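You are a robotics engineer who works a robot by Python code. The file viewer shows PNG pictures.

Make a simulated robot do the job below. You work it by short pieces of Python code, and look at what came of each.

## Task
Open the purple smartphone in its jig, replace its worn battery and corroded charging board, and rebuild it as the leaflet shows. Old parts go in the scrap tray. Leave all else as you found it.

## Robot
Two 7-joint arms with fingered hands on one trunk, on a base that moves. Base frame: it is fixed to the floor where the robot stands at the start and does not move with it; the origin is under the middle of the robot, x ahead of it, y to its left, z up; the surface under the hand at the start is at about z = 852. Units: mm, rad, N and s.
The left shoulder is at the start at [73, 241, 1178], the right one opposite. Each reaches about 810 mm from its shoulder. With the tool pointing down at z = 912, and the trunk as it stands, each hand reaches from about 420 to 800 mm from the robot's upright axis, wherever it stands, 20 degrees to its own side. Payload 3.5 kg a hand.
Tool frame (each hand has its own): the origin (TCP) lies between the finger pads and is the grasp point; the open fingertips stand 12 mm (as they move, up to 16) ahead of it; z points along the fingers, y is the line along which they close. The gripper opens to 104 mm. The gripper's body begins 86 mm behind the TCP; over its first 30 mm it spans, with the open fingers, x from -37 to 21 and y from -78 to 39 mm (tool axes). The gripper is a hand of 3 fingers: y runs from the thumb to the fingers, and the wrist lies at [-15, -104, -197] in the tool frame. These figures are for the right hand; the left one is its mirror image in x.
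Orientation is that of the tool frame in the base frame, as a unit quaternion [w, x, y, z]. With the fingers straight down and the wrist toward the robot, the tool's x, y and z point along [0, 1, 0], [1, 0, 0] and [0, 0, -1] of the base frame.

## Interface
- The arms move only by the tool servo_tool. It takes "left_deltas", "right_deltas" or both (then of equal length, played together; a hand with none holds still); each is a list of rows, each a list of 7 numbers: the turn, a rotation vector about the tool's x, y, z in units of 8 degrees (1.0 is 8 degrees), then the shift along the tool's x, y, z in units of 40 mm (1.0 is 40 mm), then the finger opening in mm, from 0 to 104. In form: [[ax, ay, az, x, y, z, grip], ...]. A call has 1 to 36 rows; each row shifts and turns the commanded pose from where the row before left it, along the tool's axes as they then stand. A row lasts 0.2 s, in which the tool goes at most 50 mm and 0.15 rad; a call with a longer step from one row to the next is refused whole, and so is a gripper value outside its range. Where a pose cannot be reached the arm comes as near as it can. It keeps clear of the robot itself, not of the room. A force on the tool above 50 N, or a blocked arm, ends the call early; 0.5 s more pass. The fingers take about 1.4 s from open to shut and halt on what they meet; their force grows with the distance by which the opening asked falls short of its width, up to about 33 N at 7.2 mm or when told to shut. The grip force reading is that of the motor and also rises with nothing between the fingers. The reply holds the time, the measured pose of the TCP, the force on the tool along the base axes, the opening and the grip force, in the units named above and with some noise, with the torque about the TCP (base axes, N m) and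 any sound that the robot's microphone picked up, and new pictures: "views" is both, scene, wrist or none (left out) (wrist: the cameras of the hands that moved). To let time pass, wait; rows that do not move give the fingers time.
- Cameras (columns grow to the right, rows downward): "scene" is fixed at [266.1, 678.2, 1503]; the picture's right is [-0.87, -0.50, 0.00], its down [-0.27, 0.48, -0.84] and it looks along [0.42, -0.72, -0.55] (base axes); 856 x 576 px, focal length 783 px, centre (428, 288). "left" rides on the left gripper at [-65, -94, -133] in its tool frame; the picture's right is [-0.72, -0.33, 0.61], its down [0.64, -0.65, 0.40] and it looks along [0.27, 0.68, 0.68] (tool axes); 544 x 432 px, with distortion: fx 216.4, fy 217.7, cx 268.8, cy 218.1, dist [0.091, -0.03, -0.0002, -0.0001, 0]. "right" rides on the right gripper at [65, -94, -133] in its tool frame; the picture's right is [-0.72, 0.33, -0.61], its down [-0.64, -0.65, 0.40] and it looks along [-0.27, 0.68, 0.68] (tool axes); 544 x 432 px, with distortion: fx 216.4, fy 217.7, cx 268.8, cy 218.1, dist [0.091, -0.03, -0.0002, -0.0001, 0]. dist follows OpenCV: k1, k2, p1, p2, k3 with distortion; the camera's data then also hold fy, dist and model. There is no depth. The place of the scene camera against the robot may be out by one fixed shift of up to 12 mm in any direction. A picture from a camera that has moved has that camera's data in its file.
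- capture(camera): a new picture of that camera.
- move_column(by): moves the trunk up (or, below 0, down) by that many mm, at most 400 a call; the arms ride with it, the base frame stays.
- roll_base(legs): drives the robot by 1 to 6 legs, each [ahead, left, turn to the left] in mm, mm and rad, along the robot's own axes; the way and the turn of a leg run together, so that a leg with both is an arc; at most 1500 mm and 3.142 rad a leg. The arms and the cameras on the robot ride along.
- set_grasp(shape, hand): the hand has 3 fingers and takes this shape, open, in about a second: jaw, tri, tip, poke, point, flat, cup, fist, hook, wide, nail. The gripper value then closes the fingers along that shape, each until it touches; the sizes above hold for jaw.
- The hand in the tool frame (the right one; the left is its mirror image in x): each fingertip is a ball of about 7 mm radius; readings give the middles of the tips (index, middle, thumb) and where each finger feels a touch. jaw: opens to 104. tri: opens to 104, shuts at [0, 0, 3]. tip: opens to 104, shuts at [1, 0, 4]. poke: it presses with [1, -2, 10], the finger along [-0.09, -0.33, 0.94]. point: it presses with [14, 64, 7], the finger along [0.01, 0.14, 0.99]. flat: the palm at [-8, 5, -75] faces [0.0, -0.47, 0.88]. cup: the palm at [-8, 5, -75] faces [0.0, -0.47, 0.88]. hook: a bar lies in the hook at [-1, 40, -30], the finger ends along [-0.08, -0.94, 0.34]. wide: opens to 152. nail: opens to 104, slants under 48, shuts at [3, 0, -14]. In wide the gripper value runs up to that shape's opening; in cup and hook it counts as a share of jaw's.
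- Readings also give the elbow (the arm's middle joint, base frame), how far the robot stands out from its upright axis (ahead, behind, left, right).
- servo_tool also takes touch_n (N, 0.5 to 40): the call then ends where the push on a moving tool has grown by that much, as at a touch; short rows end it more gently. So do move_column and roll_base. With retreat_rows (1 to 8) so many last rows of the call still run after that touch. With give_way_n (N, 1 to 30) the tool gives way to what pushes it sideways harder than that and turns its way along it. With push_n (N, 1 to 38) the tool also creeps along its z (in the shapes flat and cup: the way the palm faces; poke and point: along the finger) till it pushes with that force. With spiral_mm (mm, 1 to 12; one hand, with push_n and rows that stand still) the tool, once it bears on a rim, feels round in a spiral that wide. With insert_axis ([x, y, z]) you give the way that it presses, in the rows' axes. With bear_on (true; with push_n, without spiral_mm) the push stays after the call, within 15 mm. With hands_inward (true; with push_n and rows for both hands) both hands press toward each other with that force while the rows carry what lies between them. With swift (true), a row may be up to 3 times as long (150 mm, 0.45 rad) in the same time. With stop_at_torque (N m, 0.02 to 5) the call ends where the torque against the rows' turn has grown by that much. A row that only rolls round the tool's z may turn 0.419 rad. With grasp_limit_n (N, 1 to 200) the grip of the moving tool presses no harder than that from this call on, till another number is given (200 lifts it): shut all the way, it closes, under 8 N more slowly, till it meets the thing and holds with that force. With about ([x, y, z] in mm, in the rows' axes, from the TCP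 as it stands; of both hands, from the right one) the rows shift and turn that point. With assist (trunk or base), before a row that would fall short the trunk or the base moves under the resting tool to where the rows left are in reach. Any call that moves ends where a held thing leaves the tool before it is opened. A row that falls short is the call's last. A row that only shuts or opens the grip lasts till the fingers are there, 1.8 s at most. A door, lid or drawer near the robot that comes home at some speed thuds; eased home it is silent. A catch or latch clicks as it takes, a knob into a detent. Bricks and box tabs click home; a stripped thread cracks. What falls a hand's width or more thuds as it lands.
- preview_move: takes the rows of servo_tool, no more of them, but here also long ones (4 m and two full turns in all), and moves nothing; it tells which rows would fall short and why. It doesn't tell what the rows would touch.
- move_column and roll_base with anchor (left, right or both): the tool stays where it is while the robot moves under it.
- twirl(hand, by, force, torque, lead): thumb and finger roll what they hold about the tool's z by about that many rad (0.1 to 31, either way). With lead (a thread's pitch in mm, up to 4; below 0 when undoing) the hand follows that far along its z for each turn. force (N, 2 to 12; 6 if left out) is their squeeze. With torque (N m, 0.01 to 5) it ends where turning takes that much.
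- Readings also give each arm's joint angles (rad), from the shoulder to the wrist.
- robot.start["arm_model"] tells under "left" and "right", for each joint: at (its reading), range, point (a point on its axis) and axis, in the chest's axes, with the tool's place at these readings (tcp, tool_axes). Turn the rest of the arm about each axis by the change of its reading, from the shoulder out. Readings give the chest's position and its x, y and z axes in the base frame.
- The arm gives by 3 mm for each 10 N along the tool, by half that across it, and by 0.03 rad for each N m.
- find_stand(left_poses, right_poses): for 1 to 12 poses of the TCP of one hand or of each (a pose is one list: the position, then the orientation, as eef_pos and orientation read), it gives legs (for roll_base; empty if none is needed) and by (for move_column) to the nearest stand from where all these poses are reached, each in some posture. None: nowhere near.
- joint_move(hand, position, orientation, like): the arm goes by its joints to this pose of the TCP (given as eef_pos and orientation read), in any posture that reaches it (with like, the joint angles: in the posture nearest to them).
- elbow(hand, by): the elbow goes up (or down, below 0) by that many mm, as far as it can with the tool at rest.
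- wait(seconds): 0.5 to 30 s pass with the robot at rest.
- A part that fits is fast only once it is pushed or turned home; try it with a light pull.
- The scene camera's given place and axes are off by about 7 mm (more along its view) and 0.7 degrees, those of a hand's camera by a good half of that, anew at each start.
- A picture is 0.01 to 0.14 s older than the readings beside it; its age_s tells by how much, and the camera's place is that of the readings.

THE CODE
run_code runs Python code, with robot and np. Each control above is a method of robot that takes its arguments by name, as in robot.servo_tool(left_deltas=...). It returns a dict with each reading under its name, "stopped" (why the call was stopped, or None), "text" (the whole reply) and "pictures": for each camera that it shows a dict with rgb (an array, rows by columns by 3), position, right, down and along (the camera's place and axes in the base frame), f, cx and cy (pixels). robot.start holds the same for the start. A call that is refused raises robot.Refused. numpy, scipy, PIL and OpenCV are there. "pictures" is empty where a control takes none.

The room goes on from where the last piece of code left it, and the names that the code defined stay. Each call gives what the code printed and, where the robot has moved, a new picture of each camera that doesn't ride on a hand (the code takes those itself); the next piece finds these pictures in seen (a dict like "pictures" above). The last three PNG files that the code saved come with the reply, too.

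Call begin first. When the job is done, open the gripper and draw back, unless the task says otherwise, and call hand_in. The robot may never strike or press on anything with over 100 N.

Request:
begin()

```text
The code runs in /workdir/runs/start0.
time_s: 0.0
left_eef_pos: [431.7, 251.2, 1097.1]
left_orientation: [0.0, 0.707, 0.708, 0.0]
left_ft_force: [0.1, -0.7, -0.2]
left_moment: [0.02, 0.02, -0.02]
left_finger_gap: 104.0
left_finger_force: 0.0
left_shape: jaw
left_fingertips: [[-6.0, 58.2, 3.4], [10.5, 59.0, 5.0], [-0.1, -58.2, 1.5]]
left_joint angles: [1.251, 0.897, -0.504, 2.34, 1.15, -2.009, 0.997]
left_elbow: [256.8, 468.7, 1110.6]
right_eef_pos: [461.0, -103.2, 1094.1]
right_orientation: [0.0, 0.707, 0.707, 0.0]
right_ft_force: [-0.5, -0.2, 0.8]
right_moment: [-0.01, 0.04, -0.01]
right_finger_gap: 103.7
right_finger_force: 0.0
right_shape: jaw
right_fingertips: [[5.7, 58.0, 3.7], [-10.9, 59.3, 4.0], [-0.1, -58.5, 1.7]]
right_joint angles: [1.576, 0.494, -0.993, 2.143, 1.026, -2.011, 1.319]
right_elbow: [346.6, -361.4, 1154.2]
trunk travel left (down, up): [-275.0, 479.0]
robot x, y, heading: [-2.3, 2.1, 0.002]
stands out: [537.0, 240.0, 542.0, 433.0]
chest position: [53.7, 0.9, 1181.8]
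chest axes: [[0.989, 0.0, -0.1482], [0.0, 1.0, 0.0], [0.1482, 0.0, 0.989]]
at 0 s; pictures: scene
```

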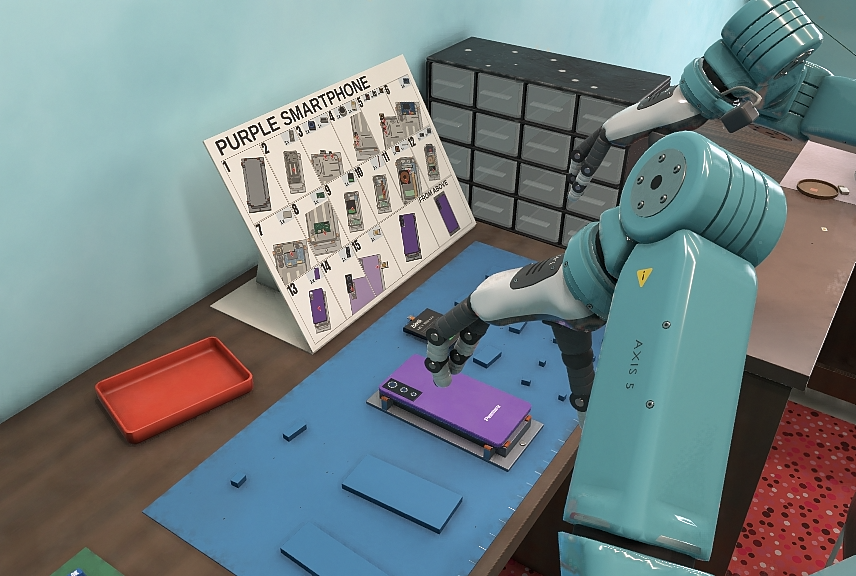

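```python
from PIL import Image
import cv2, json
print({k:(v if k not in('pictures',) else None) for k,v in robot.start.items()})
for c in ['left','right','scene']:
    r=robot.capture(camera=c)
    p=r['pictures'][c]
    print(c,{k:v for k,v in p.items() if k!='rgb'})
    im=Image.fromarray(p['rgb'])
    im.resize((im.width*2,im.height*2),Image.LANCZOS).save(c+'.png')
```

```text
{'stopped': None, 'text': 'time_s: 0.0\nleft_eef_pos: [431.7, 251.2, 1097.1]\nleft_orientation: [0.0, 0.707, 0.708, 0.0]\nleft_ft_force: [0.1, -0.7, -0.2]\nleft_moment: [0.02, 0.02, -0.02]\nleft_finger_gap: 104.0\nleft_finger_force: 0.0\nleft_shape: jaw\nleft_fingertips: [[-6.0, 58.2, 3.4], [10.5, 59.0, 5.0], [-0.1, -58.2, 1.5]]\nleft_joint angles: [1.251, 0.897, -0.504, 2.34, 1.15, -2.009, 0.997]\nleft_elbow: [256.8, 468.7, 1110.6]\nright_eef_pos: [461.0, -103.2, 1094.1]\nright_orientation: [0.0, 0.707, 0.707, 0.0]\nright_ft_force: [-0.5, -0.2, 0.8]\nright_moment: [-0.01, 0.04, -0.01]\nright_finger_gap: 103.7\nright_finger_force: 0.0\nright_shape: jaw\nright_fingertips: [[5.7, 58.0, 3.7], [-10.9, 59.3, 4.0], [-0.1, -58.5, 1.7]]\nright_joint angles: [1.576, 0.494, -0.993, 2.143, 1.026, -2.011, 1.319]\nright_elbow: [346.6, -361.4, 1154.2]\ntrunk travel left (down, up): [-275.0, 479.0]\nrobot x, y, heading: [-2.3, 2.1, 0.002]\nstands out: [537.0, 240.0, 542.0, 433.0]\nchest position: [53.7, 0.9, 1181.8]\nchest axes: [[0.989, 0.0, -0.1482], [0.0, 1.0, 0.0], [0.1482, 0.0, 0.989]]', 'time_s': 0.0, 'left_eef_pos': [431.7, 251.2, 1097.1], 'left_orientation': [0.0, 0.707, 0.708, 0.0], 'left_ft_force': [0.1, -0.7, -0.2], 'left_moment': [0.02, 0.02, -0.02], 'left_finger_gap': 104.0, 'left_finger_force': 0.0, 'left_shape': 'jaw', 'left_fingertips': [[-6.0, 58.2, 3.4], [10.5, 59.0, 5.0], [-0.1, -58.2, 1.5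]], 'left_joint angles': [1.251, 0.897, -0.504, 2.34, 1.15, -2.009, 0.997], 'left_elbow': [256.8, 468.7, 1110.6], 'right_eef_pos': [461.0, -103.2, 1094.1], 'right_orientation': [0.0, 0.707, 0.707, 0.0], 'right_ft_force': [-0.5, -0.2, 0.8], 'right_moment': [-0.01, 0.04, -0.01], 'right_finger_gap': 103.7, 'right_finger_force': 0.0, 'right_shape': 'jaw', 'right_fingertips': [[5.7, 58.0, 3.7], [-10.9, 59.3, 4.0], [-0.1, -58.5, 1.7]], 'right_joint angles': [1.576, 0.494, -0.993, 2.143, 1.026, -2.011, 1.319], 'right_elbow': [346.6, -361.4, 1154.2], 'trunk travel left (down, up)': [-275.0, 479.0], 'robot x, y, heading': [-2.3, 2.1, 0.002], 'stands out': [537.0, 240.0, 542.0, 433.0], 'chest position': [53.7, 0.9, 1181.8], 'chest axes': [[0.989, 0.0, -0.1482], [0.0, 1.0, 0.0], [0.1482, 0.0, 0.989]], 'pictures': None, 'arm_model': {'left': {'at': [1.2514, 0.89623, -0.50423, 2.34014, 1.15052, -2.0094, 0.99606], 'range': [[-1.15192, 2.96706], [-0.40143, 2.56563], [-2.56563, 2.56563], [0.03491, 2.51327], [-2.86234, 2.86234], [-2.00713, 2.00713], [-3.00197, 3.00197]], 'point': [[20.0, 173.5, 0.0], [20.0, 240.5, 0.0], [73.7, 311.2, -17.7], [217.0, 467.4, -38.7], [245.7, 409.8, 29.3], [253.7, 265.9, 152.1], [292.9, 265.9, 113.5]], 'axis': [[0.0, -1.0, 0.0], [0.314, 0.0, 0.9494], [-0.5929, -0.781, 0.1961], [0.4975, -0.5468, -0.6734], [-0.0424, 0.7601, -0.6485], [-0.5881, -0.5437, -0.5988], [-0.7133, -0.0005, 0.7009]], 'slides': [False, False, False, False, False, False, False], 'tcp': [386.2, 250.9, -27.6], 'tool_axes': [[-0.0004, 1.0, 0.0004], [0.989, 0.0003, 0.1478], [0.1478, 0.0004, -0.989]]}, 'right': {'at': [1.5769, 0.49428, -0.99274, 2.14326, 1.02678, -2.0101, 1.31912], 'range': [[-1.15192, 2.96706], [-0.40143, 2.56563], [-2.56563, 2.56563], [0.03491, 2.51327], [-2.86234, 2.86234],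 [-2.00713, 2.00713], [-3.00197, 3.00197]], 'point': [[20.0, -173.5, 0.0], [20.0, -240.5, 0.0], [99.7, -283.4, 0.5], [296.8, -362.4, 17.4], [311.2, -284.3, 66.9], [283.7, -118.3, 153.7], [322.9, -118.3, 115.1]], 'axis': [[0.0, -1.0, 0.0], [0.006, 0.0, -1.0], [0.8803, -0.4743, 0.0053], [-0.2642, -0.481, 0.8359], [-0.1457, 0.8767, 0.4584], [0.6789, -0.2484, 0.6909], [0.7133, 0.0, -0.7009]], 'slides': [False, False, False, False, False, False, False], 'tcp': [416.1, -103.2, -26.0], 'tool_axes': [[-0.0004, 1.0, -0.0004], [0.989, 0.0005, 0.1478], [0.1478, -0.0003, -0.989]]}}}
left {'position': array([ 336.8,  185.1, 1228.4]), 'right': array([-0.327 , -0.7181, -0.6144]), 'down': array([-0.6534,  0.6415, -0.402 ]), 'along': array([ 0.6828,  0.27  , -0.6789]), 'f': 216.4, 'cx': 268.8, 'cy': 218.1, 'fy': 217.7, 'dist': array([ 0.091 , -0.03  , -0.0002, -0.0001,  0.    ]), 'model': 'radial', 'age_s': 0.051}
right {'position': array([ 366. ,  -37.6, 1226.2]), 'right': array([ 0.3268, -0.7192,  0.6132]), 'down': array([-0.653 , -0.6408, -0.4035]), 'along': array([ 0.6832, -0.2686, -0.6791]), 'f': 216.4, 'cx': 268.8, 'cy': 218.1, 'fy': 217.7, 'dist': array([ 0.091 , -0.03  , -0.0002, -0.0001,  0.    ]), 'model': 'radial', 'age_s': 0.021}
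scene {'position': array([ 266.1,  678.2, 1503. ]), 'right': array([-0.8673, -0.4979,  0.    ]), 'down': array([-0.2735,  0.4763, -0.8357]), 'along': array([ 0.416 , -0.7247, -0.5493]), 'f': 782.6, 'cx': 428.0, 'cy': 288.0, 'age_s': 0.12}
at 0 s; pictures: left.png, right.png, scene.png
```

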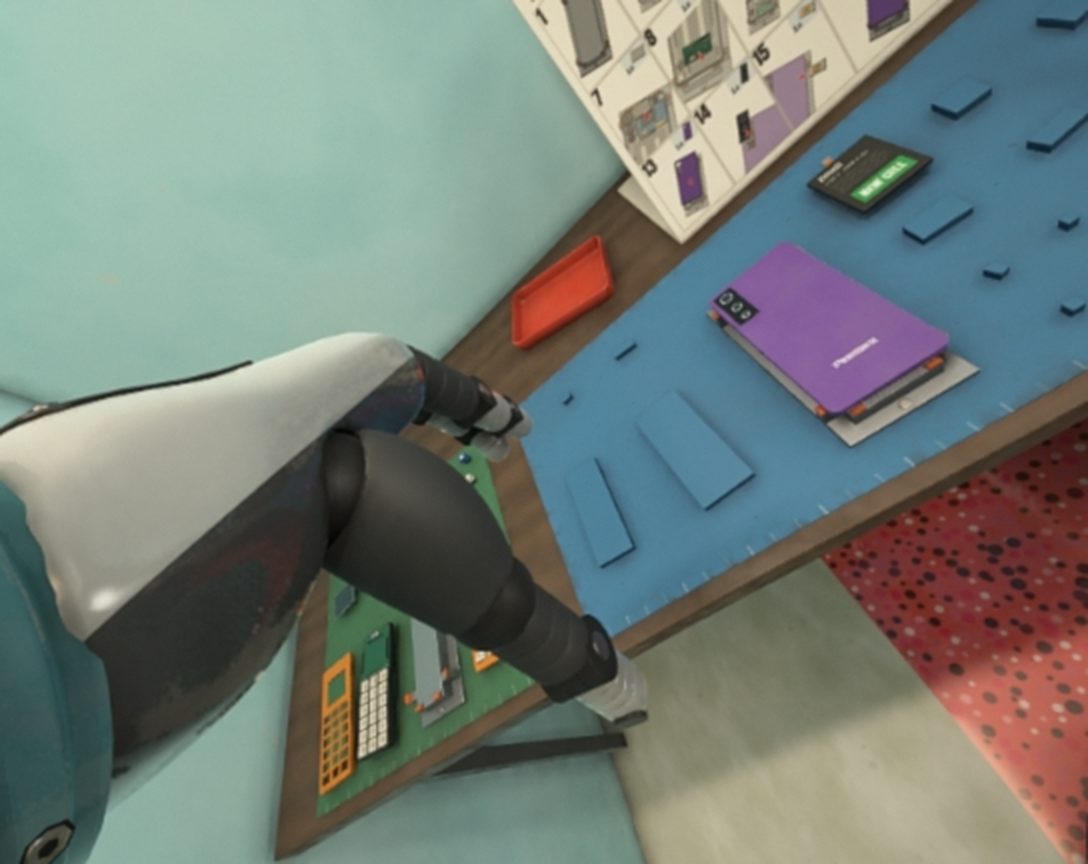

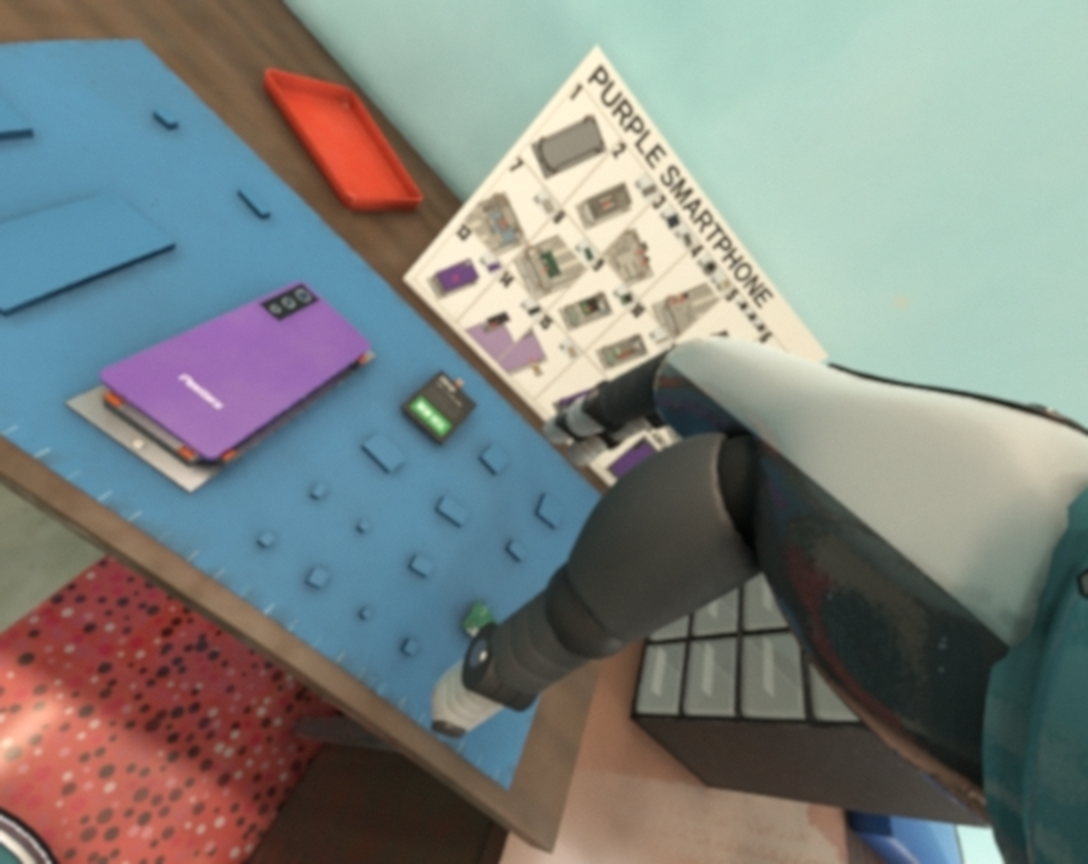

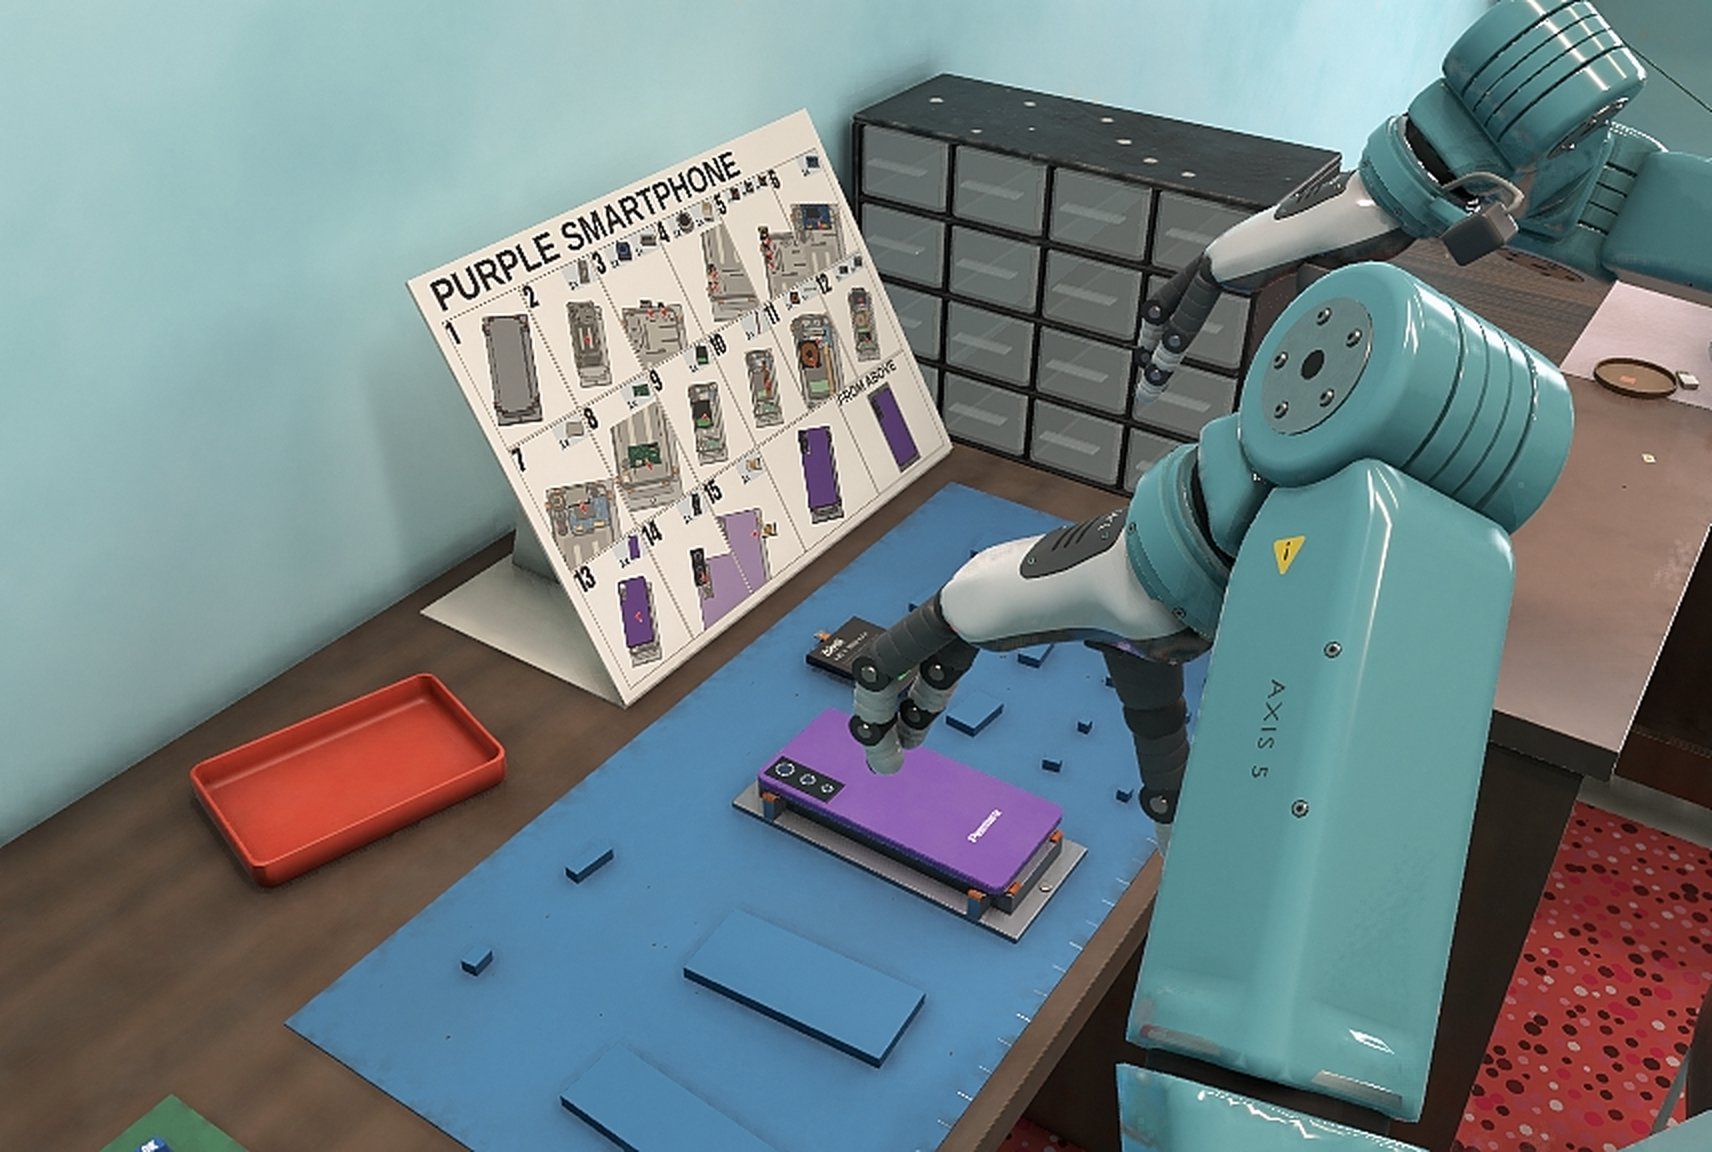

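```python
from scipy.spatial.transform import Rotation as Rot
import time
np.set_printoptions(precision=2,suppress=True,linewidth=160)
def q2R(q): return Rot.from_quat([q[1],q[2],q[3],q[0]]).as_matrix()
def R2q(R):
    x,y,z,w=Rot.from_matrix(R).as_quat(); return [w,x,y,z]
def camK(p): return np.array([[p['f'],0,p['cx']],[0,p.get('fy',p['f']),p['cy']],[0,0,1.]])
def camD(p): return np.array(p.get('dist',np.zeros(5)),float)
def camR(p): return np.array([p['right'],p['down'],p['along']],float)
def ray(p,u,v):
    n=cv2.undistortPointsIter(np.array([[[u,v]]],float),camK(p),camD(p),None,None,(cv2.TERM_CRITERIA_COUNT,50,0))[0,0]
    d=camR(p).T@np.array([n[0],n[1],1]); return np.array(p['position'],float),d/np.linalg.norm(d)
def onz(p,u,v,z):
    o,d=ray(p,u,v); return o+d*(z-o[2])/d[2]
def proj(p,X):
    X=np.asarray(X,float); s=X.shape[:-1]
    c=(X.reshape(-1,3)-p['position'])@camR(p).T
    x=c[:,0]/c[:,2];y=c[:,1]/c[:,2];r2=x*x+y*y;k=camD(p)
    r2c=np.minimum(r2,3.0)
    f=1+k[0]*r2c+k[1]*r2c**2
    xd=x*f+2*k[2]*x*y+k[3]*(r2+2*x*x); yd=y*f+k[2]*(r2+2*y*y)+2*k[3]*x*y
    uv=np.stack([p['f']*xd+p['cx'],p.get('fy',p['f'])*yd+p['cy']],-1)
    uv[c[:,2]<=0]=-1e4
    return uv.reshape(s+(2,))
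def tri(obs):
    A=np.zeros((3,3));b=np.zeros(3);rs=[]
    for p,u,v in obs:
        o,d=ray(p,u,v);M=np.eye(3)-np.outer(d,d);A+=M;b+=M@o;rs.append((o,M))
    X=np.linalg.solve(A,b); return X,[round(float(np.linalg.norm(M@(X-o))),2) for o,M in rs]
def cap(c): return robot.capture(camera=c)['pictures'][c]
P0={c:cap(c) for c in ['left','right','scene']}
S,L,Rr=P0['scene'],P0['left'],P0['right']
print('leaf BL',tri([(S,627/2,706/2),(L,684/2,241/2),(Rr,404/2,279/2)]))
print('leaf TL',tri([(S,407/2,283/2),(Rr,597/2,45/2)]))
print('leaf TR',tri([(S,806/2,110/2),(Rr,828/2,357/2)]))
print('leaf BR',onz(S,953/2,447/2,853))
print('jig near left',tri([(S,1017/2,940/2),(L,852/2,445/2),(Rr,67/2,404/2)]))
print('jig near right',tri([(S,1087/2,851/2),(L,980/2,369/2),(Rr,192/2,491/2)]))
print('mat far left',tri([(S,285/2,1023/2),(Rr,140/2,40/2)]))
for n,uv in dict(tray1=(193,775),tray2=(430,675),tray3=(505,760),tray4=(265,872)).items(): print(n,onz(S,uv[0]/2,uv[1]/2,872))
for n,uv in dict(ph1=(756,772),ph2=(832,706),ph3=(1065,808),ph4=(1003,892)).items(): print(n,onz(S,uv[0]/2,uv[1]/2,880))
```

```text
leaf BL (array([792.57,  52.64, 859.23]), [11.83, 4.05, 7.99])
leaf TL (array([ 945.07,   42.69, 1120.6 ]), [9.38, 9.38])
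leaf TR (array([ 924.36, -384.82, 1118.06]), [8.87, 8.87])
leaf BR [ 786.71 -397.16  853.  ]
jig near left (array([483.85, 110.14, 863.05]), [8.36, 3.73, 5.85])
jig near right (array([478.77,  26.12, 862.97]), [7.69, 3.84, 5.21])
mat far left (array([789.26, 349.63, 857.96]), [9.68, 9.68])
tray1 [986.67 241.94 872.  ]
tray2 [931.26  92.36 872.  ]
tray3 [829.67 135.38 872.  ]
tray4 [883.2  279.78 872.  ]
ph1 [682.57  74.92 880.  ]
ph2 [675.5  -4.  880. ]
ph3 [506.4   11.32 880.  ]
ph4 [508.46  92.27 880.  ]
at 0 s; pictures: none, as the robot has not moved
```

```python
ims=[cap('scene')['rgb'].astype(float) for i in range(8)]
av=np.mean(ims,0).astype(np.uint8)
src=np.float32([[407,283],[806,110],[953,447],[627,706]])/2-0.25
W,H=1760,1240
M=cv2.getPerspectiveTransform(src,np.float32([[0,0],[W,0],[W,H],[0,H]]))
Image.fromarray(cv2.warpPerspective(av,M,(W,H),flags=cv2.INTER_CUBIC)).save('a.png')
Image.fromarray(av[330:490,350:560]).resize((1470,1120),Image.BICUBIC).save('b.png')
```

```text
at 0 s; pictures: a.png, b.png
```

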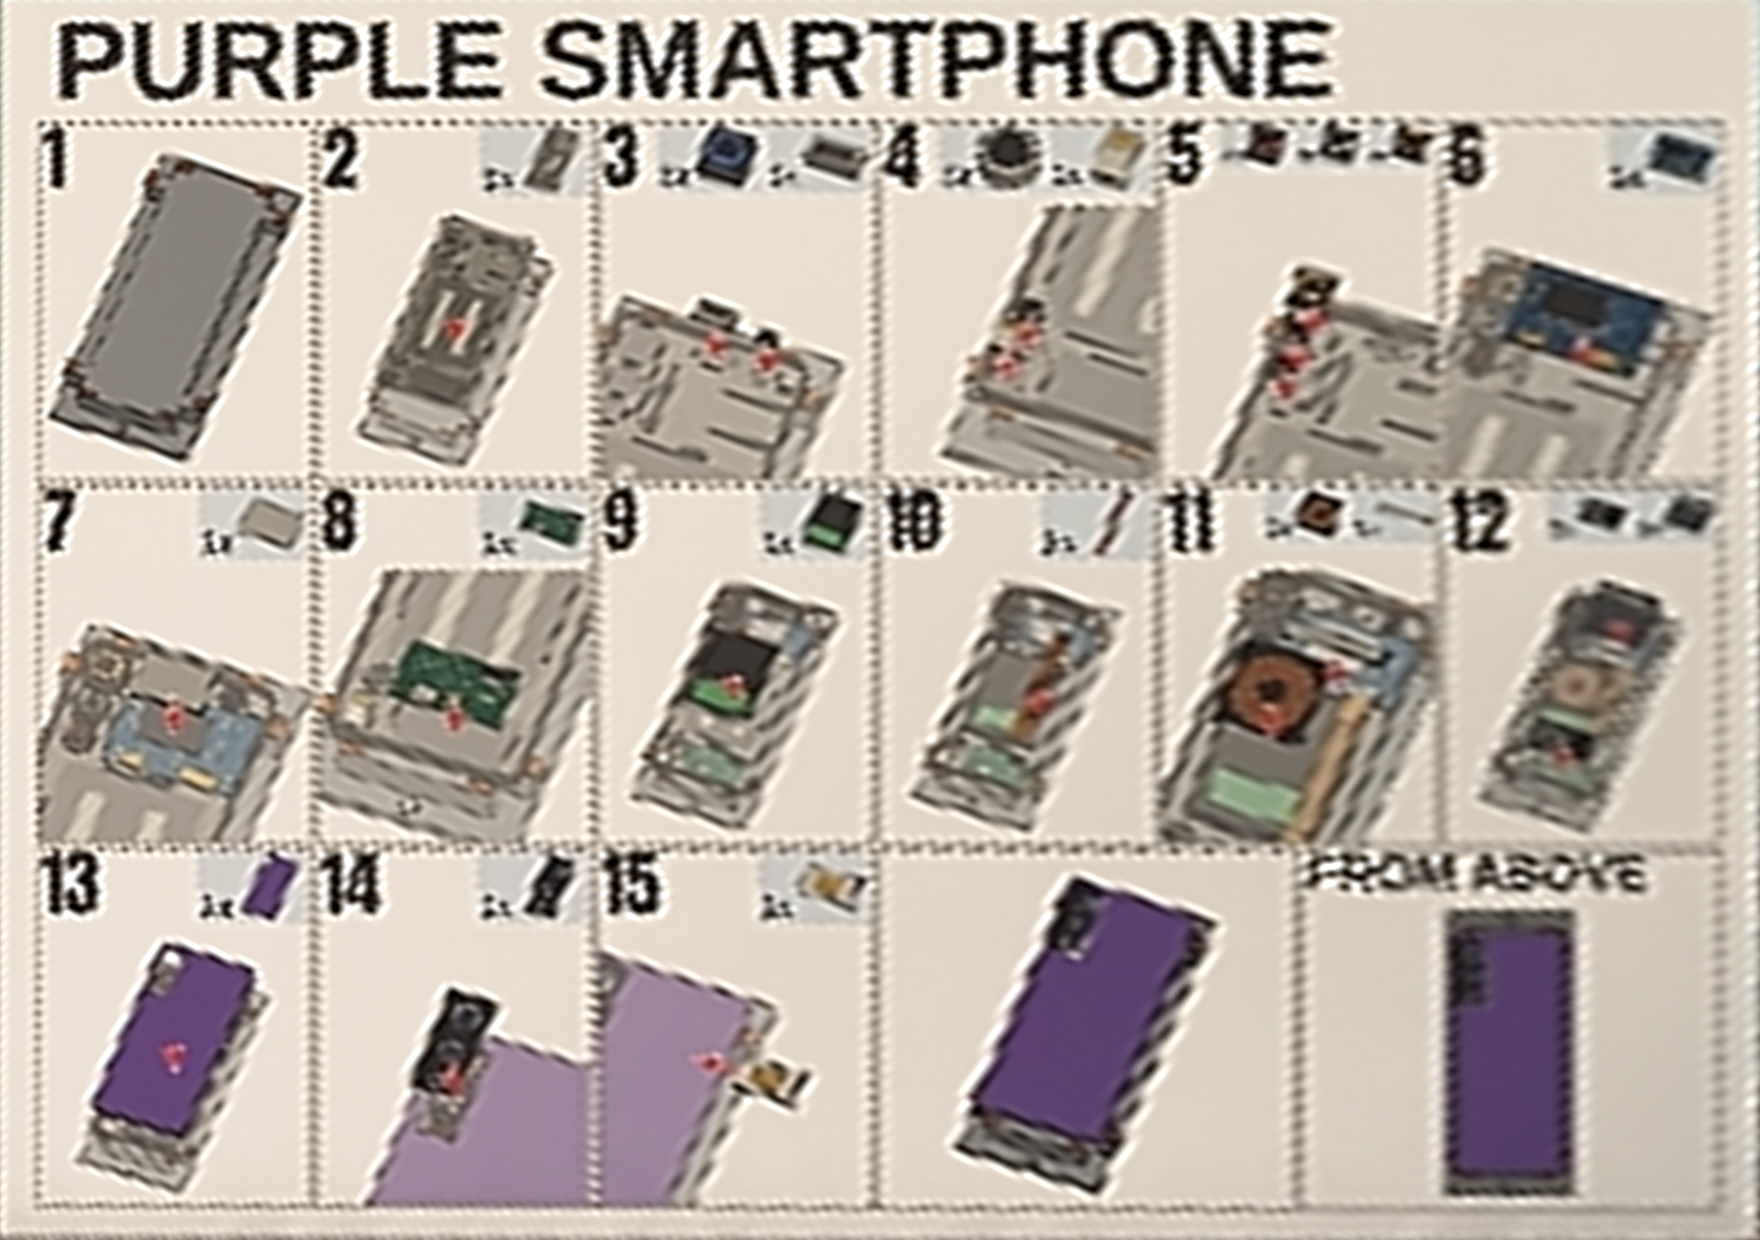

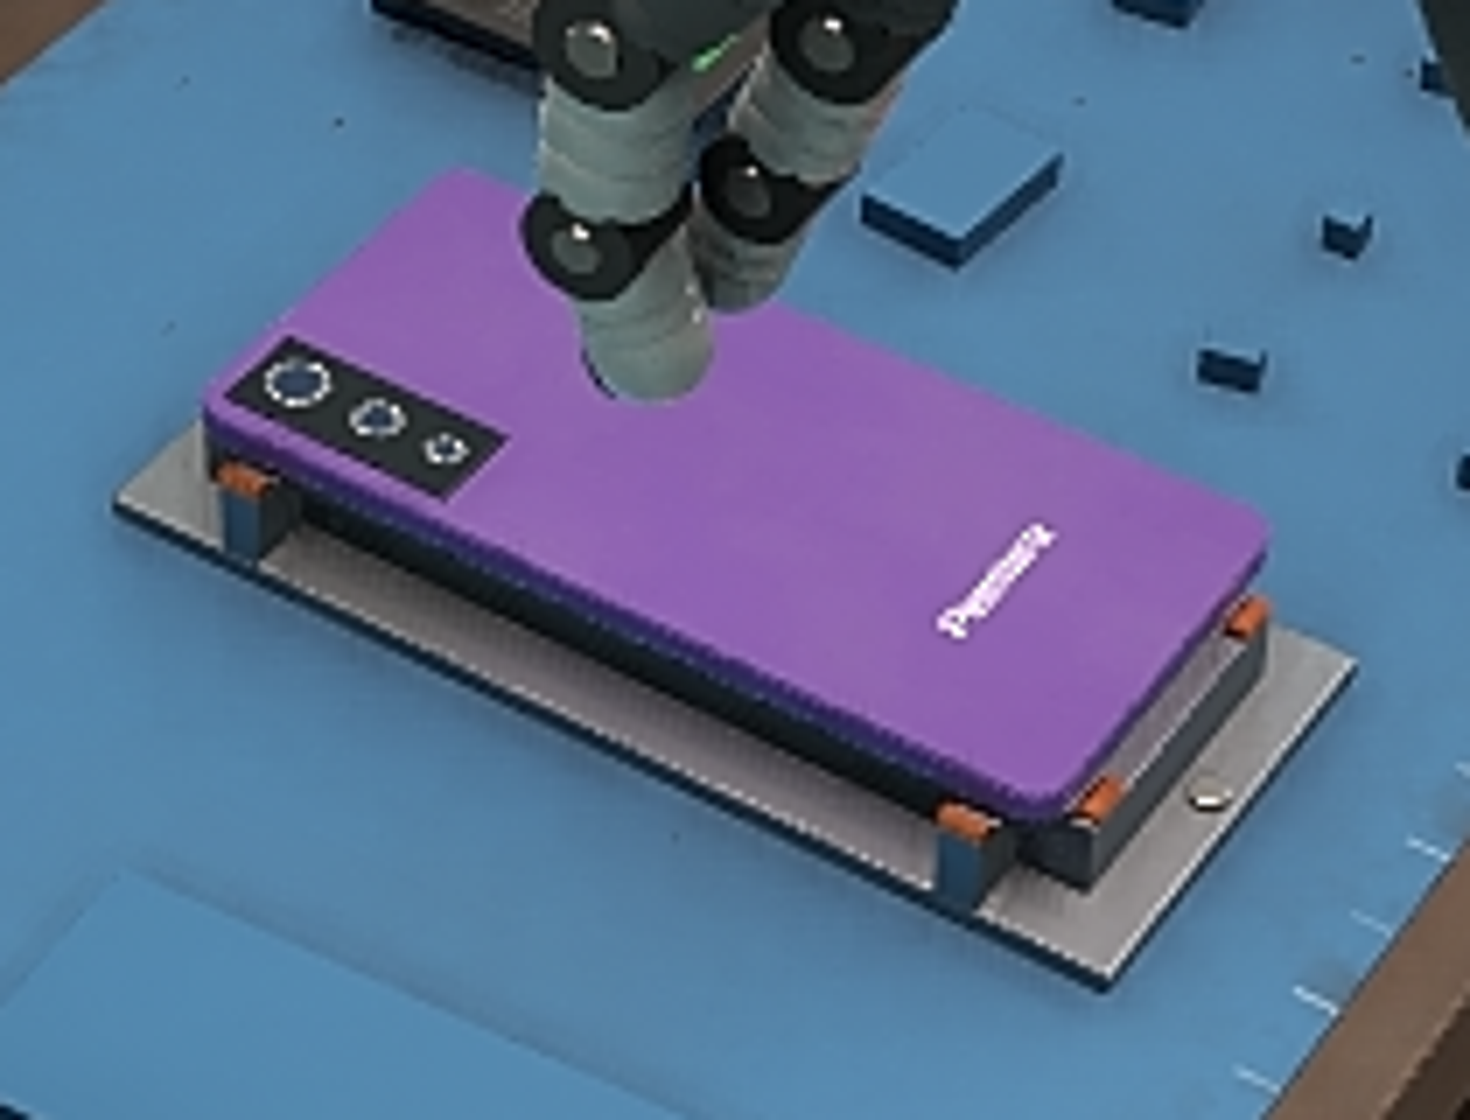

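```python
st={}
def upd(r):
    for k,v in r.items():
        if k!='pictures': st[k]=v
    return r
def cap(c):
    r=robot.capture(camera=c); upd(r); p=r['pictures'][c]
    if c!='scene': p['eef']=(np.array(st[c+'_eef_pos']),q2R(st[c+'_orientation']))
    return p
r=robot.capture(camera='left'); print(r.keys()); print(r['text'])
upd(robot.start); upd(r)
for i in range(5):
    r=upd(robot.wait(seconds=0.5)); print(r['left_eef_pos'],r['left_orientation'],r['left_ft_force'],r['robot x, y, heading'])
R0=np.array([[0,1,0],[1,0,0],[0,0,-1.]]).T
def pose(h): return np.array(st[h+'_eef_pos'],float),q2R(st[h+'_orientation'])
G={'left':104.,'right':104.}
def mkrows(p0,Ra,p1,Rb,g,step=30,astep=0.12,n=None):
    rv=Rot.from_matrix(Ra.T@Rb).as_rotvec()
    if n is None: n=max(1,int(np.ceil(np.linalg.norm(p1-p0)/step)),int(np.ceil(np.linalg.norm(rv)/astep)))
    rows=[];R=Ra
    for i in range(n):
        d=R.T@((p1-p0)/n)
        rows.append([*(rv/n/np.radians(8)),*(d/40),float(g)])
        R=R@Rot.from_rotvec(rv/n).as_matrix()
    return [[float(x) for x in r] for r in rows]
def prev(h,p,R):
    p0,Ra=pose(h)
    r=robot.preview_move(**{h+'_deltas':mkrows(p0,Ra,np.array(p,float),R,G[h],n=10)})
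    return r['text']
def Rax(ax,deg): return Rot.from_rotvec(np.radians(deg)*np.array({'x':[1,0,0],'y':[0,1,0],'z':[0,0,1]}[ax],float)).as_matrix()
for y in [0,-150,-300]:
    print(y,prev('left',[760,y,1000],Rax('z',-20)@R0))
```

```text
dict_keys(['stopped', 'text', 'taken', 'pictures'])
taken
[431.7, 251.2, 1097.0] [0.0, 0.707, 0.708, 0.0] [0.2, -0.2, 1.1] [-2.3, 2.1, 0.002]
[431.7, 251.2, 1097.1] [0.0, 0.707, 0.708, 0.0] [0.3, -0.2, 0.1] [-2.3, 2.1, 0.002]
[431.7, 251.2, 1097.1] [0.0, 0.707, 0.708, 0.0] [0.9, -0.3, 0.1] [-2.3, 2.1, 0.002]
[431.7, 251.2, 1097.1] [0.0, 0.707, 0.708, 0.0] [0.4, 0.6, -0.6] [-2.3, 2.1, 0.002]
[431.7, 251.2, 1097.1] [0.0, 0.707, 0.708, 0.0] [0.5, -0.2, -0.3] [-2.3, 2.1, 0.002]
0 left hand would fall short: row 10 (row 10: the arm is stretched; short by 44.0 mm and 0.035 rad; no clear posture reaches the last pose from here; it does with the base 100.0 mm ahead and 0.0 to the left; it does with the tool turned by [-0.175, -0.489, 0.0] rad about the base axes; with assist the robot looks for a place from which the rows are in reach)
left fingertips at the last pose, as now bent (base frame): [[812.0, -26.0, 996.0], [818.0, -11.0, 995.0], [704.0, 20.0, 997.0]]
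-150 left hand would fall short: row 8, 9, 10 (row 8: joint 2 at its end (1 is at the shoulder); short by 7.0 mm and 0.0 rad; no clear posture reaches the last pose from here; it does with the base 141.0 mm ahead and -141.0 to the left; with assist the robot looks for a place from which the rows are in reach)
left fingertips at the last pose, as now bent (base frame): [[811.0, -176.0, 996.0], [818.0, -161.0, 995.0], [704.0, -130.0, 997.0]]
-300 left hand would fall short: row 7, 8, 9, 10 (row 7: joint 2 at its end (1 is at the shoulder); short by 15.0 mm and 0.0 rad; no clear posture reaches the last pose from here; it does with the base 212.0 mm ahead and -212.0 to the left and the trunk moved by -150.0; with assist the robot looks for a place from which the rows are in reach)
left fingertips at the last pose, as now bent (base frame): [[811.0, -326.0, 996.0], [818.0, -311.0, 995.0], [703.0, -280.0, 997.0]]
at 3 s; pictures: scene
```

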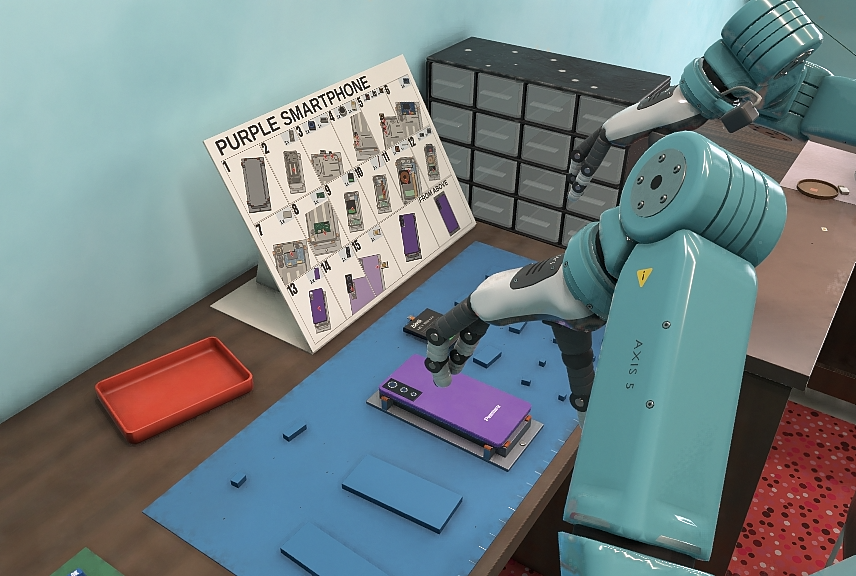

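```python
from scipy.optimize import least_squares
AM=robot.start['arm_model']
def fk(h,q,chest=None):
    m=AM[h];R=np.eye(3);t=np.zeros(3);pts=[]
    for i in range(7):
        a=np.array(m['axis'][i]);a/=np.linalg.norm(a);p=np.array(m['point'][i])
        pts.append(R@p+t)
        Ri=Rot.from_rotvec(a*(q[i]-m['at'][i])).as_matrix()
        t=t+R@(p-Ri@p);R=R@Ri
    cp,C=chest if chest else (np.array(st['chest position']),np.array(st['chest axes']).T)
    return cp+C@(R@np.array(m['tcp'])+t),C@R@np.array(m['tool_axes']).T,[cp+C@x for x in pts]
def ik(h,p,R,q0=None,chest=None):
    q0=np.array(q0 if q0 is not None else st[h+'_joint angles']);lo,hi=np.array(AM[h]['range']).T
    q0=np.clip(q0,lo+1e-3,hi-1e-3)
    def f(q):
        pp,RR,_=fk(h,q,chest)
        return np.r_[pp-p,300*Rot.from_matrix(RR@R.T).as_rotvec(),1.0*(q-q0),20*np.maximum(0,0.15-(q-lo)),20*np.maximum(0,0.15-(hi-q))]
    s=least_squares(f,q0,bounds=(lo,hi),max_nfev=60)
    return s.x,float(np.linalg.norm(s.fun[:6]))
print(fk('left',st['left_joint angles'])[:2])
CAML=np.array([-65,-94,-133.]);ALL=np.array([.27,.68,.68]);ALL/=np.linalg.norm(ALL)
# leaflet frame
LB=np.array([790,48,857.]);LU=np.array([945-792,-6,1119-859.]);LU/=np.linalg.norm(LU);LR=np.array([-21,-428,0.]);LR/=np.linalg.norm(LR);LN=np.cross(LR,LU);LN/=np.linalg.norm(LN)
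print(LU,LR,LN)
for roll in [0,20,40]:
  for pit in [10,25,40]:
    for yaw in [-30,0]:
        R=Rax('z',yaw)@Rax('y',-pit)@Rax('x',roll)@R0
        n=-R.T@LN
        hp=np.array([[sx,sy,sz] for sx in(-28,28) for sy in(-52,41) for sz in(-129,-12)])
        d=((hp-CAML)@n).max()+25
        foot=LB+LR*130+LU*130
        c=foot+LN*d; p=c-R@CAML
        q,e=ik('left',p,R)
        print(roll,pit,yaw,'d',round(d),'ang',round(np.degrees(np.arccos(n@ALL))),p,round(e),q)
```

```text
(array([ 431.69,  252.05, 1097.27]), array([[-0.,  1., -0.],
       [ 1.,  0., -0.],
       [-0., -0., -1.]]))
[ 0.51 -0.02  0.86] [-0.05 -1.    0.  ] [-0.86  0.04  0.51]
0 10 -30 d 228 ang 8 [785.82 -76.33 970.16] 56 [ 1.58 -0.3  -0.92  0.2   0.92 -0.66 -0.08]
0 10 0 d 205 ang 19 [789.2  -10.79 958.14] 38 [ 1.6  -0.29 -1.29  0.2   0.73 -0.76  0.71]
0 25 -30 d 221 ang 15 [ 814.05  -89.49 1000.49] 51 [ 1.6  -0.28 -1.31  0.2   1.32 -0.38 -0.08]
0 25 0 d 199 ang 21 [819.29 -11.01 989.41] 32 [ 1.59 -0.3  -1.35  0.2   0.48 -0.59  0.96]
0 40 -30 d 203 ang 28 [ 843.3   -98.29 1030.82] 57 [ 1.57 -0.27 -1.25  0.2   1.46 -0.13 -0.28]
0 40 0 d 182 ang 31 [ 850.08  -11.73 1020.1 ] 38 [ 1.52 -0.31 -0.93  0.2  -0.37 -0.46  1.29]
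20 10 -30 d 218 ang 7 [811.23 -38.16 994.54] 56 [ 1.63 -0.32 -1.11  0.2   0.67 -0.67  0.07]
20 10 0 d 190 ang 32 [796.51  30.16 980.52] 52 [ 1.62 -0.32 -1.2   0.2   0.38 -0.95  0.66]
20 25 -30 d 205 ang 19 [ 838.02  -47.8  1019.51] 50 [ 1.64 -0.3  -1.45  0.2   0.79 -0.42  0.35]
20 25 0 d 181 ang 35 [ 822.07   29.8  1007.65] 44 [ 1.62 -0.32 -1.43  0.2   0.32 -0.82  0.94]
20 40 -30 d 183 ang 32 [ 864.79  -53.43 1043.65] 55 [ 1.6  -0.29 -1.4   0.2   0.14 -0.24  0.97]
20 40 0 d 162 ang 44 [ 848.23   28.98 1032.9 ] 47 [ 1.57 -0.32 -1.28  0.2  -0.19 -0.74  1.25]
40 10 -30 d 200 ang 22 [ 833.92  -10.31 1027.84] 63 [ 1.66 -0.34 -1.39  0.2   0.52 -0.7   0.21]
40 10 0 d 168 ang 44 [ 808.16   57.94 1011.29] 75 [ 1.65 -0.35 -1.43  0.2   0.35 -1.08  0.61]
40 25 -30 d 186 ang 31 [ 853.21  -14.73 1048.47] 56 [ 1.65 -0.33 -1.49  0.2   0.32 -0.55  0.59]
40 25 0 d 154 ang 50 [ 827.92   57.34 1032.23] 69 [ 1.63 -0.35 -1.52  0.2   0.19 -1.01  0.87]
40 40 -30 d 163 ang 42 [ 872.93  -15.72 1065.99] 57 [ 1.61 -0.31 -1.5   0.2  -0.14 -0.48  1.12]
40 40 0 d 130 ang 58 [ 847.96   56.36 1049.57] 72 [ 1.58 -0.35 -1.48  0.2  -0.14 -0.97  1.15]
at 3 s; pictures: none, as the robot has not moved
```

```python
LOG=[]
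def servo(h,rows,**kw):
    r=upd(robot.servo_tool(**{h+'_deltas':rows},**kw)); G[h]=rows[-1][6]; LOG.append(r['text'])
    if r['stopped']: print('STOPPED:',r['stopped'])
    return r
def move(h,p=None,R=None,g=None,step=30,astep=0.12,fix=0,**kw):
    p0,Ra=pose(h)
    p=p0 if p is None else np.array(p,float); R=Ra if R is None else R; g=G[h] if g is None else g
    rows=mkrows(p0,Ra,p,R,g,step,astep)
    r=None
    for i in range(0,len(rows),36):
        r=servo(h,rows[i:i+36],**kw)
        if r['stopped']: return r
    for k in range(fix):
        p0,Ra=pose(h)
        if np.linalg.norm(p0-p)<0.25 and Rot.from_matrix(Ra.T@R).magnitude()<0.004: break
        if np.linalg.norm(p0-p)>8: print('far off',p0-p); break
        r=servo(h,mkrows(p0,Ra,p,R,g,n=1))
    return r
def show(h):
    print(h,'pos',st[h+'_eef_pos'],'q',st[h+'_orientation'],'F',st[h+'_ft_force'],'M',st[h+'_moment'],'gap',st[h+'_finger_gap'],'gf',st[h+'_finger_force'],'tips',st[h+'_fingertips'],'j',st[h+'_joint angles'])
def capn(c,n=4):
    ps=[cap(c) for i in range(n)]
    p=dict(ps[-1]); p['rgb']=np.mean([x['rgb'].astype(np.float32) for x in ps],0); return p
def save(p,name,s=2,box=None):
    a=np.clip(p['rgb'] if isinstance(p,dict) else p,0,255).astype(np.uint8)
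    if box: a=a[box[1]:box[3],box[0]:box[2]]
    im=Image.fromarray(a); im.resize((int(im.width*s),int(im.height*s)),Image.BICUBIC).save(name+'.png')
def ortho(p,x0,x1,y0,y1,z,s=6,grid=10,name=None,gain=1.0,gamma=1.0):
    # top view: up=+x, left=+y
    xs=x1-(np.arange(int((x1-x0)*s))+.5)/s; ys=y1-(np.arange(int((y1-y0)*s))+.5)/s
    X,Y=np.meshgrid(xs,ys,indexing='ij')
    uv=proj(p,np.stack([X,Y,np.full_like(X,z)],-1)).astype(np.float32)
    a=cv2.remap(p['rgb'].astype(np.float32),uv[...,0],uv[...,1],cv2.INTER_CUBIC)
    a=np.clip(255*np.clip(a*gain/255,0,1)**gamma,0,255).astype(np.uint8).copy()
    if grid:
        for x in np.arange(np.ceil(x0/grid)*grid,x1,grid):
            v=int((x1-x)*s); cv2.line(a,(0,v),(10,v),(255,255,0),1); cv2.line(a,(a.shape[1]-10,v),(a.shape[1],v),(255,255,0),1); cv2.putText(a,str(int(x)),(11,v+4),0,0.4,(255,255,0),1)
        for y in np.arange(np.ceil(y0/grid)*grid,y1,grid):
            u=int((y1-y)*s); cv2.line(a,(u,0),(u,10),(255,255,0),1); cv2.line(a,(u,a.shape[0]-10),(u,a.shape[0]),(255,255,0),1); cv2.putText(a,str(int(y)),(u-10,22),0,0.4,(255,255,0),1)
    if name: Image.fromarray(a).save(name+'.png')
    return a
r=move('left',[640,150,1000],R0,g=20); show('left'); print(r['text'])
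V=[capn('left')]
r=move('left',[660,140,940],R0,fix=2); show('left')
V.append(capn('left'))
save(V[-1],'a'); ortho(V[-1],470,720,-20,150,880,5,name='b')
```

```text
left pos [640.5, 150.0, 1000.5] q [-0.001, 0.707, 0.708, 0.0] F [-0.4, 0.1, -0.2] M [0.0, -0.01, -0.01] gap 19.2 gf 0.0 tips [[-5.6, 16.8, 3.8], [10.9, 16.9, 4.0], [-0.3, -17.8, 2.2]] j [1.414, 0.447, -1.014, 1.464, 0.749, -1.503, 0.799]
time_s: 4.8
left_eef_pos: [640.5, 150.0, 1000.5]
left_orientation: [-0.001, 0.707, 0.708, 0.0]
left_ft_force: [-0.4, 0.1, -0.2]
left_moment: [0.0, -0.01, -0.01]
left_finger_gap: 19.2
left_finger_force: 0.0
left_shape: jaw
left_fingertips: [[-5.6, 16.8, 3.8], [10.9, 16.9, 4.0], [-0.3, -17.8, 2.2]]
left_joint angles: [1.414, 0.447, -1.014, 1.464, 0.749, -1.503, 0.799]
left_elbow: [347.6, 352.0, 1105.9]
right_eef_pos: [460.8, -102.9, 1094.4]
right_orientation: [0.0, 0.707, 0.707, 0.0]
right_ft_force: [-0.4, -0.4, 0.2]
right_moment: [-0.03, -0.01, 0.01]
right_finger_gap: 103.7
right_finger_force: 0.0
right_shape: jaw
right_fingertips: [[5.7, 58.0, 3.7], [-10.9, 59.3, 4.0], [-0.1, -58.5, 1.7]]
right_joint angles: [1.578, 0.494, -0.991, 2.143, 1.028, -2.011, 1.319]
right_elbow: [351.6, -362.1, 1154.6]
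left joints allow a turn about the tool's z of: [1.396, -1.396]
trunk travel left (down, up): [-275.0, 479.0]
robot x, y, heading: [-2.3, 2.1, 0.002]
stands out: [696.0, 240.0, 426.0, 433.0]
chest position: [53.5, 1.1, 1181.4]
chest axes: [[0.9889, 0.0, -0.1483], [-0.0001, 1.0, -0.0002], [0.1483, 0.0002, 0.9889]]
left pos [659.7, 139.5, 940.9] q [0.0, 0.71, 0.704, 0.0] F [0.4, -0.4, -0.4] M [0.0, 0.02, 0.0] gap 19.2 gf 0.1 tips [[-5.6, 16.8, 3.8], [10.9, 16.9, 4.0], [-0.3, -17.8, 2.2]] j [1.332, 0.387, -1.049, 1.337, 0.67, -1.354, 0.78]
at 7 s; pictures: scene, a.png, b.png
```

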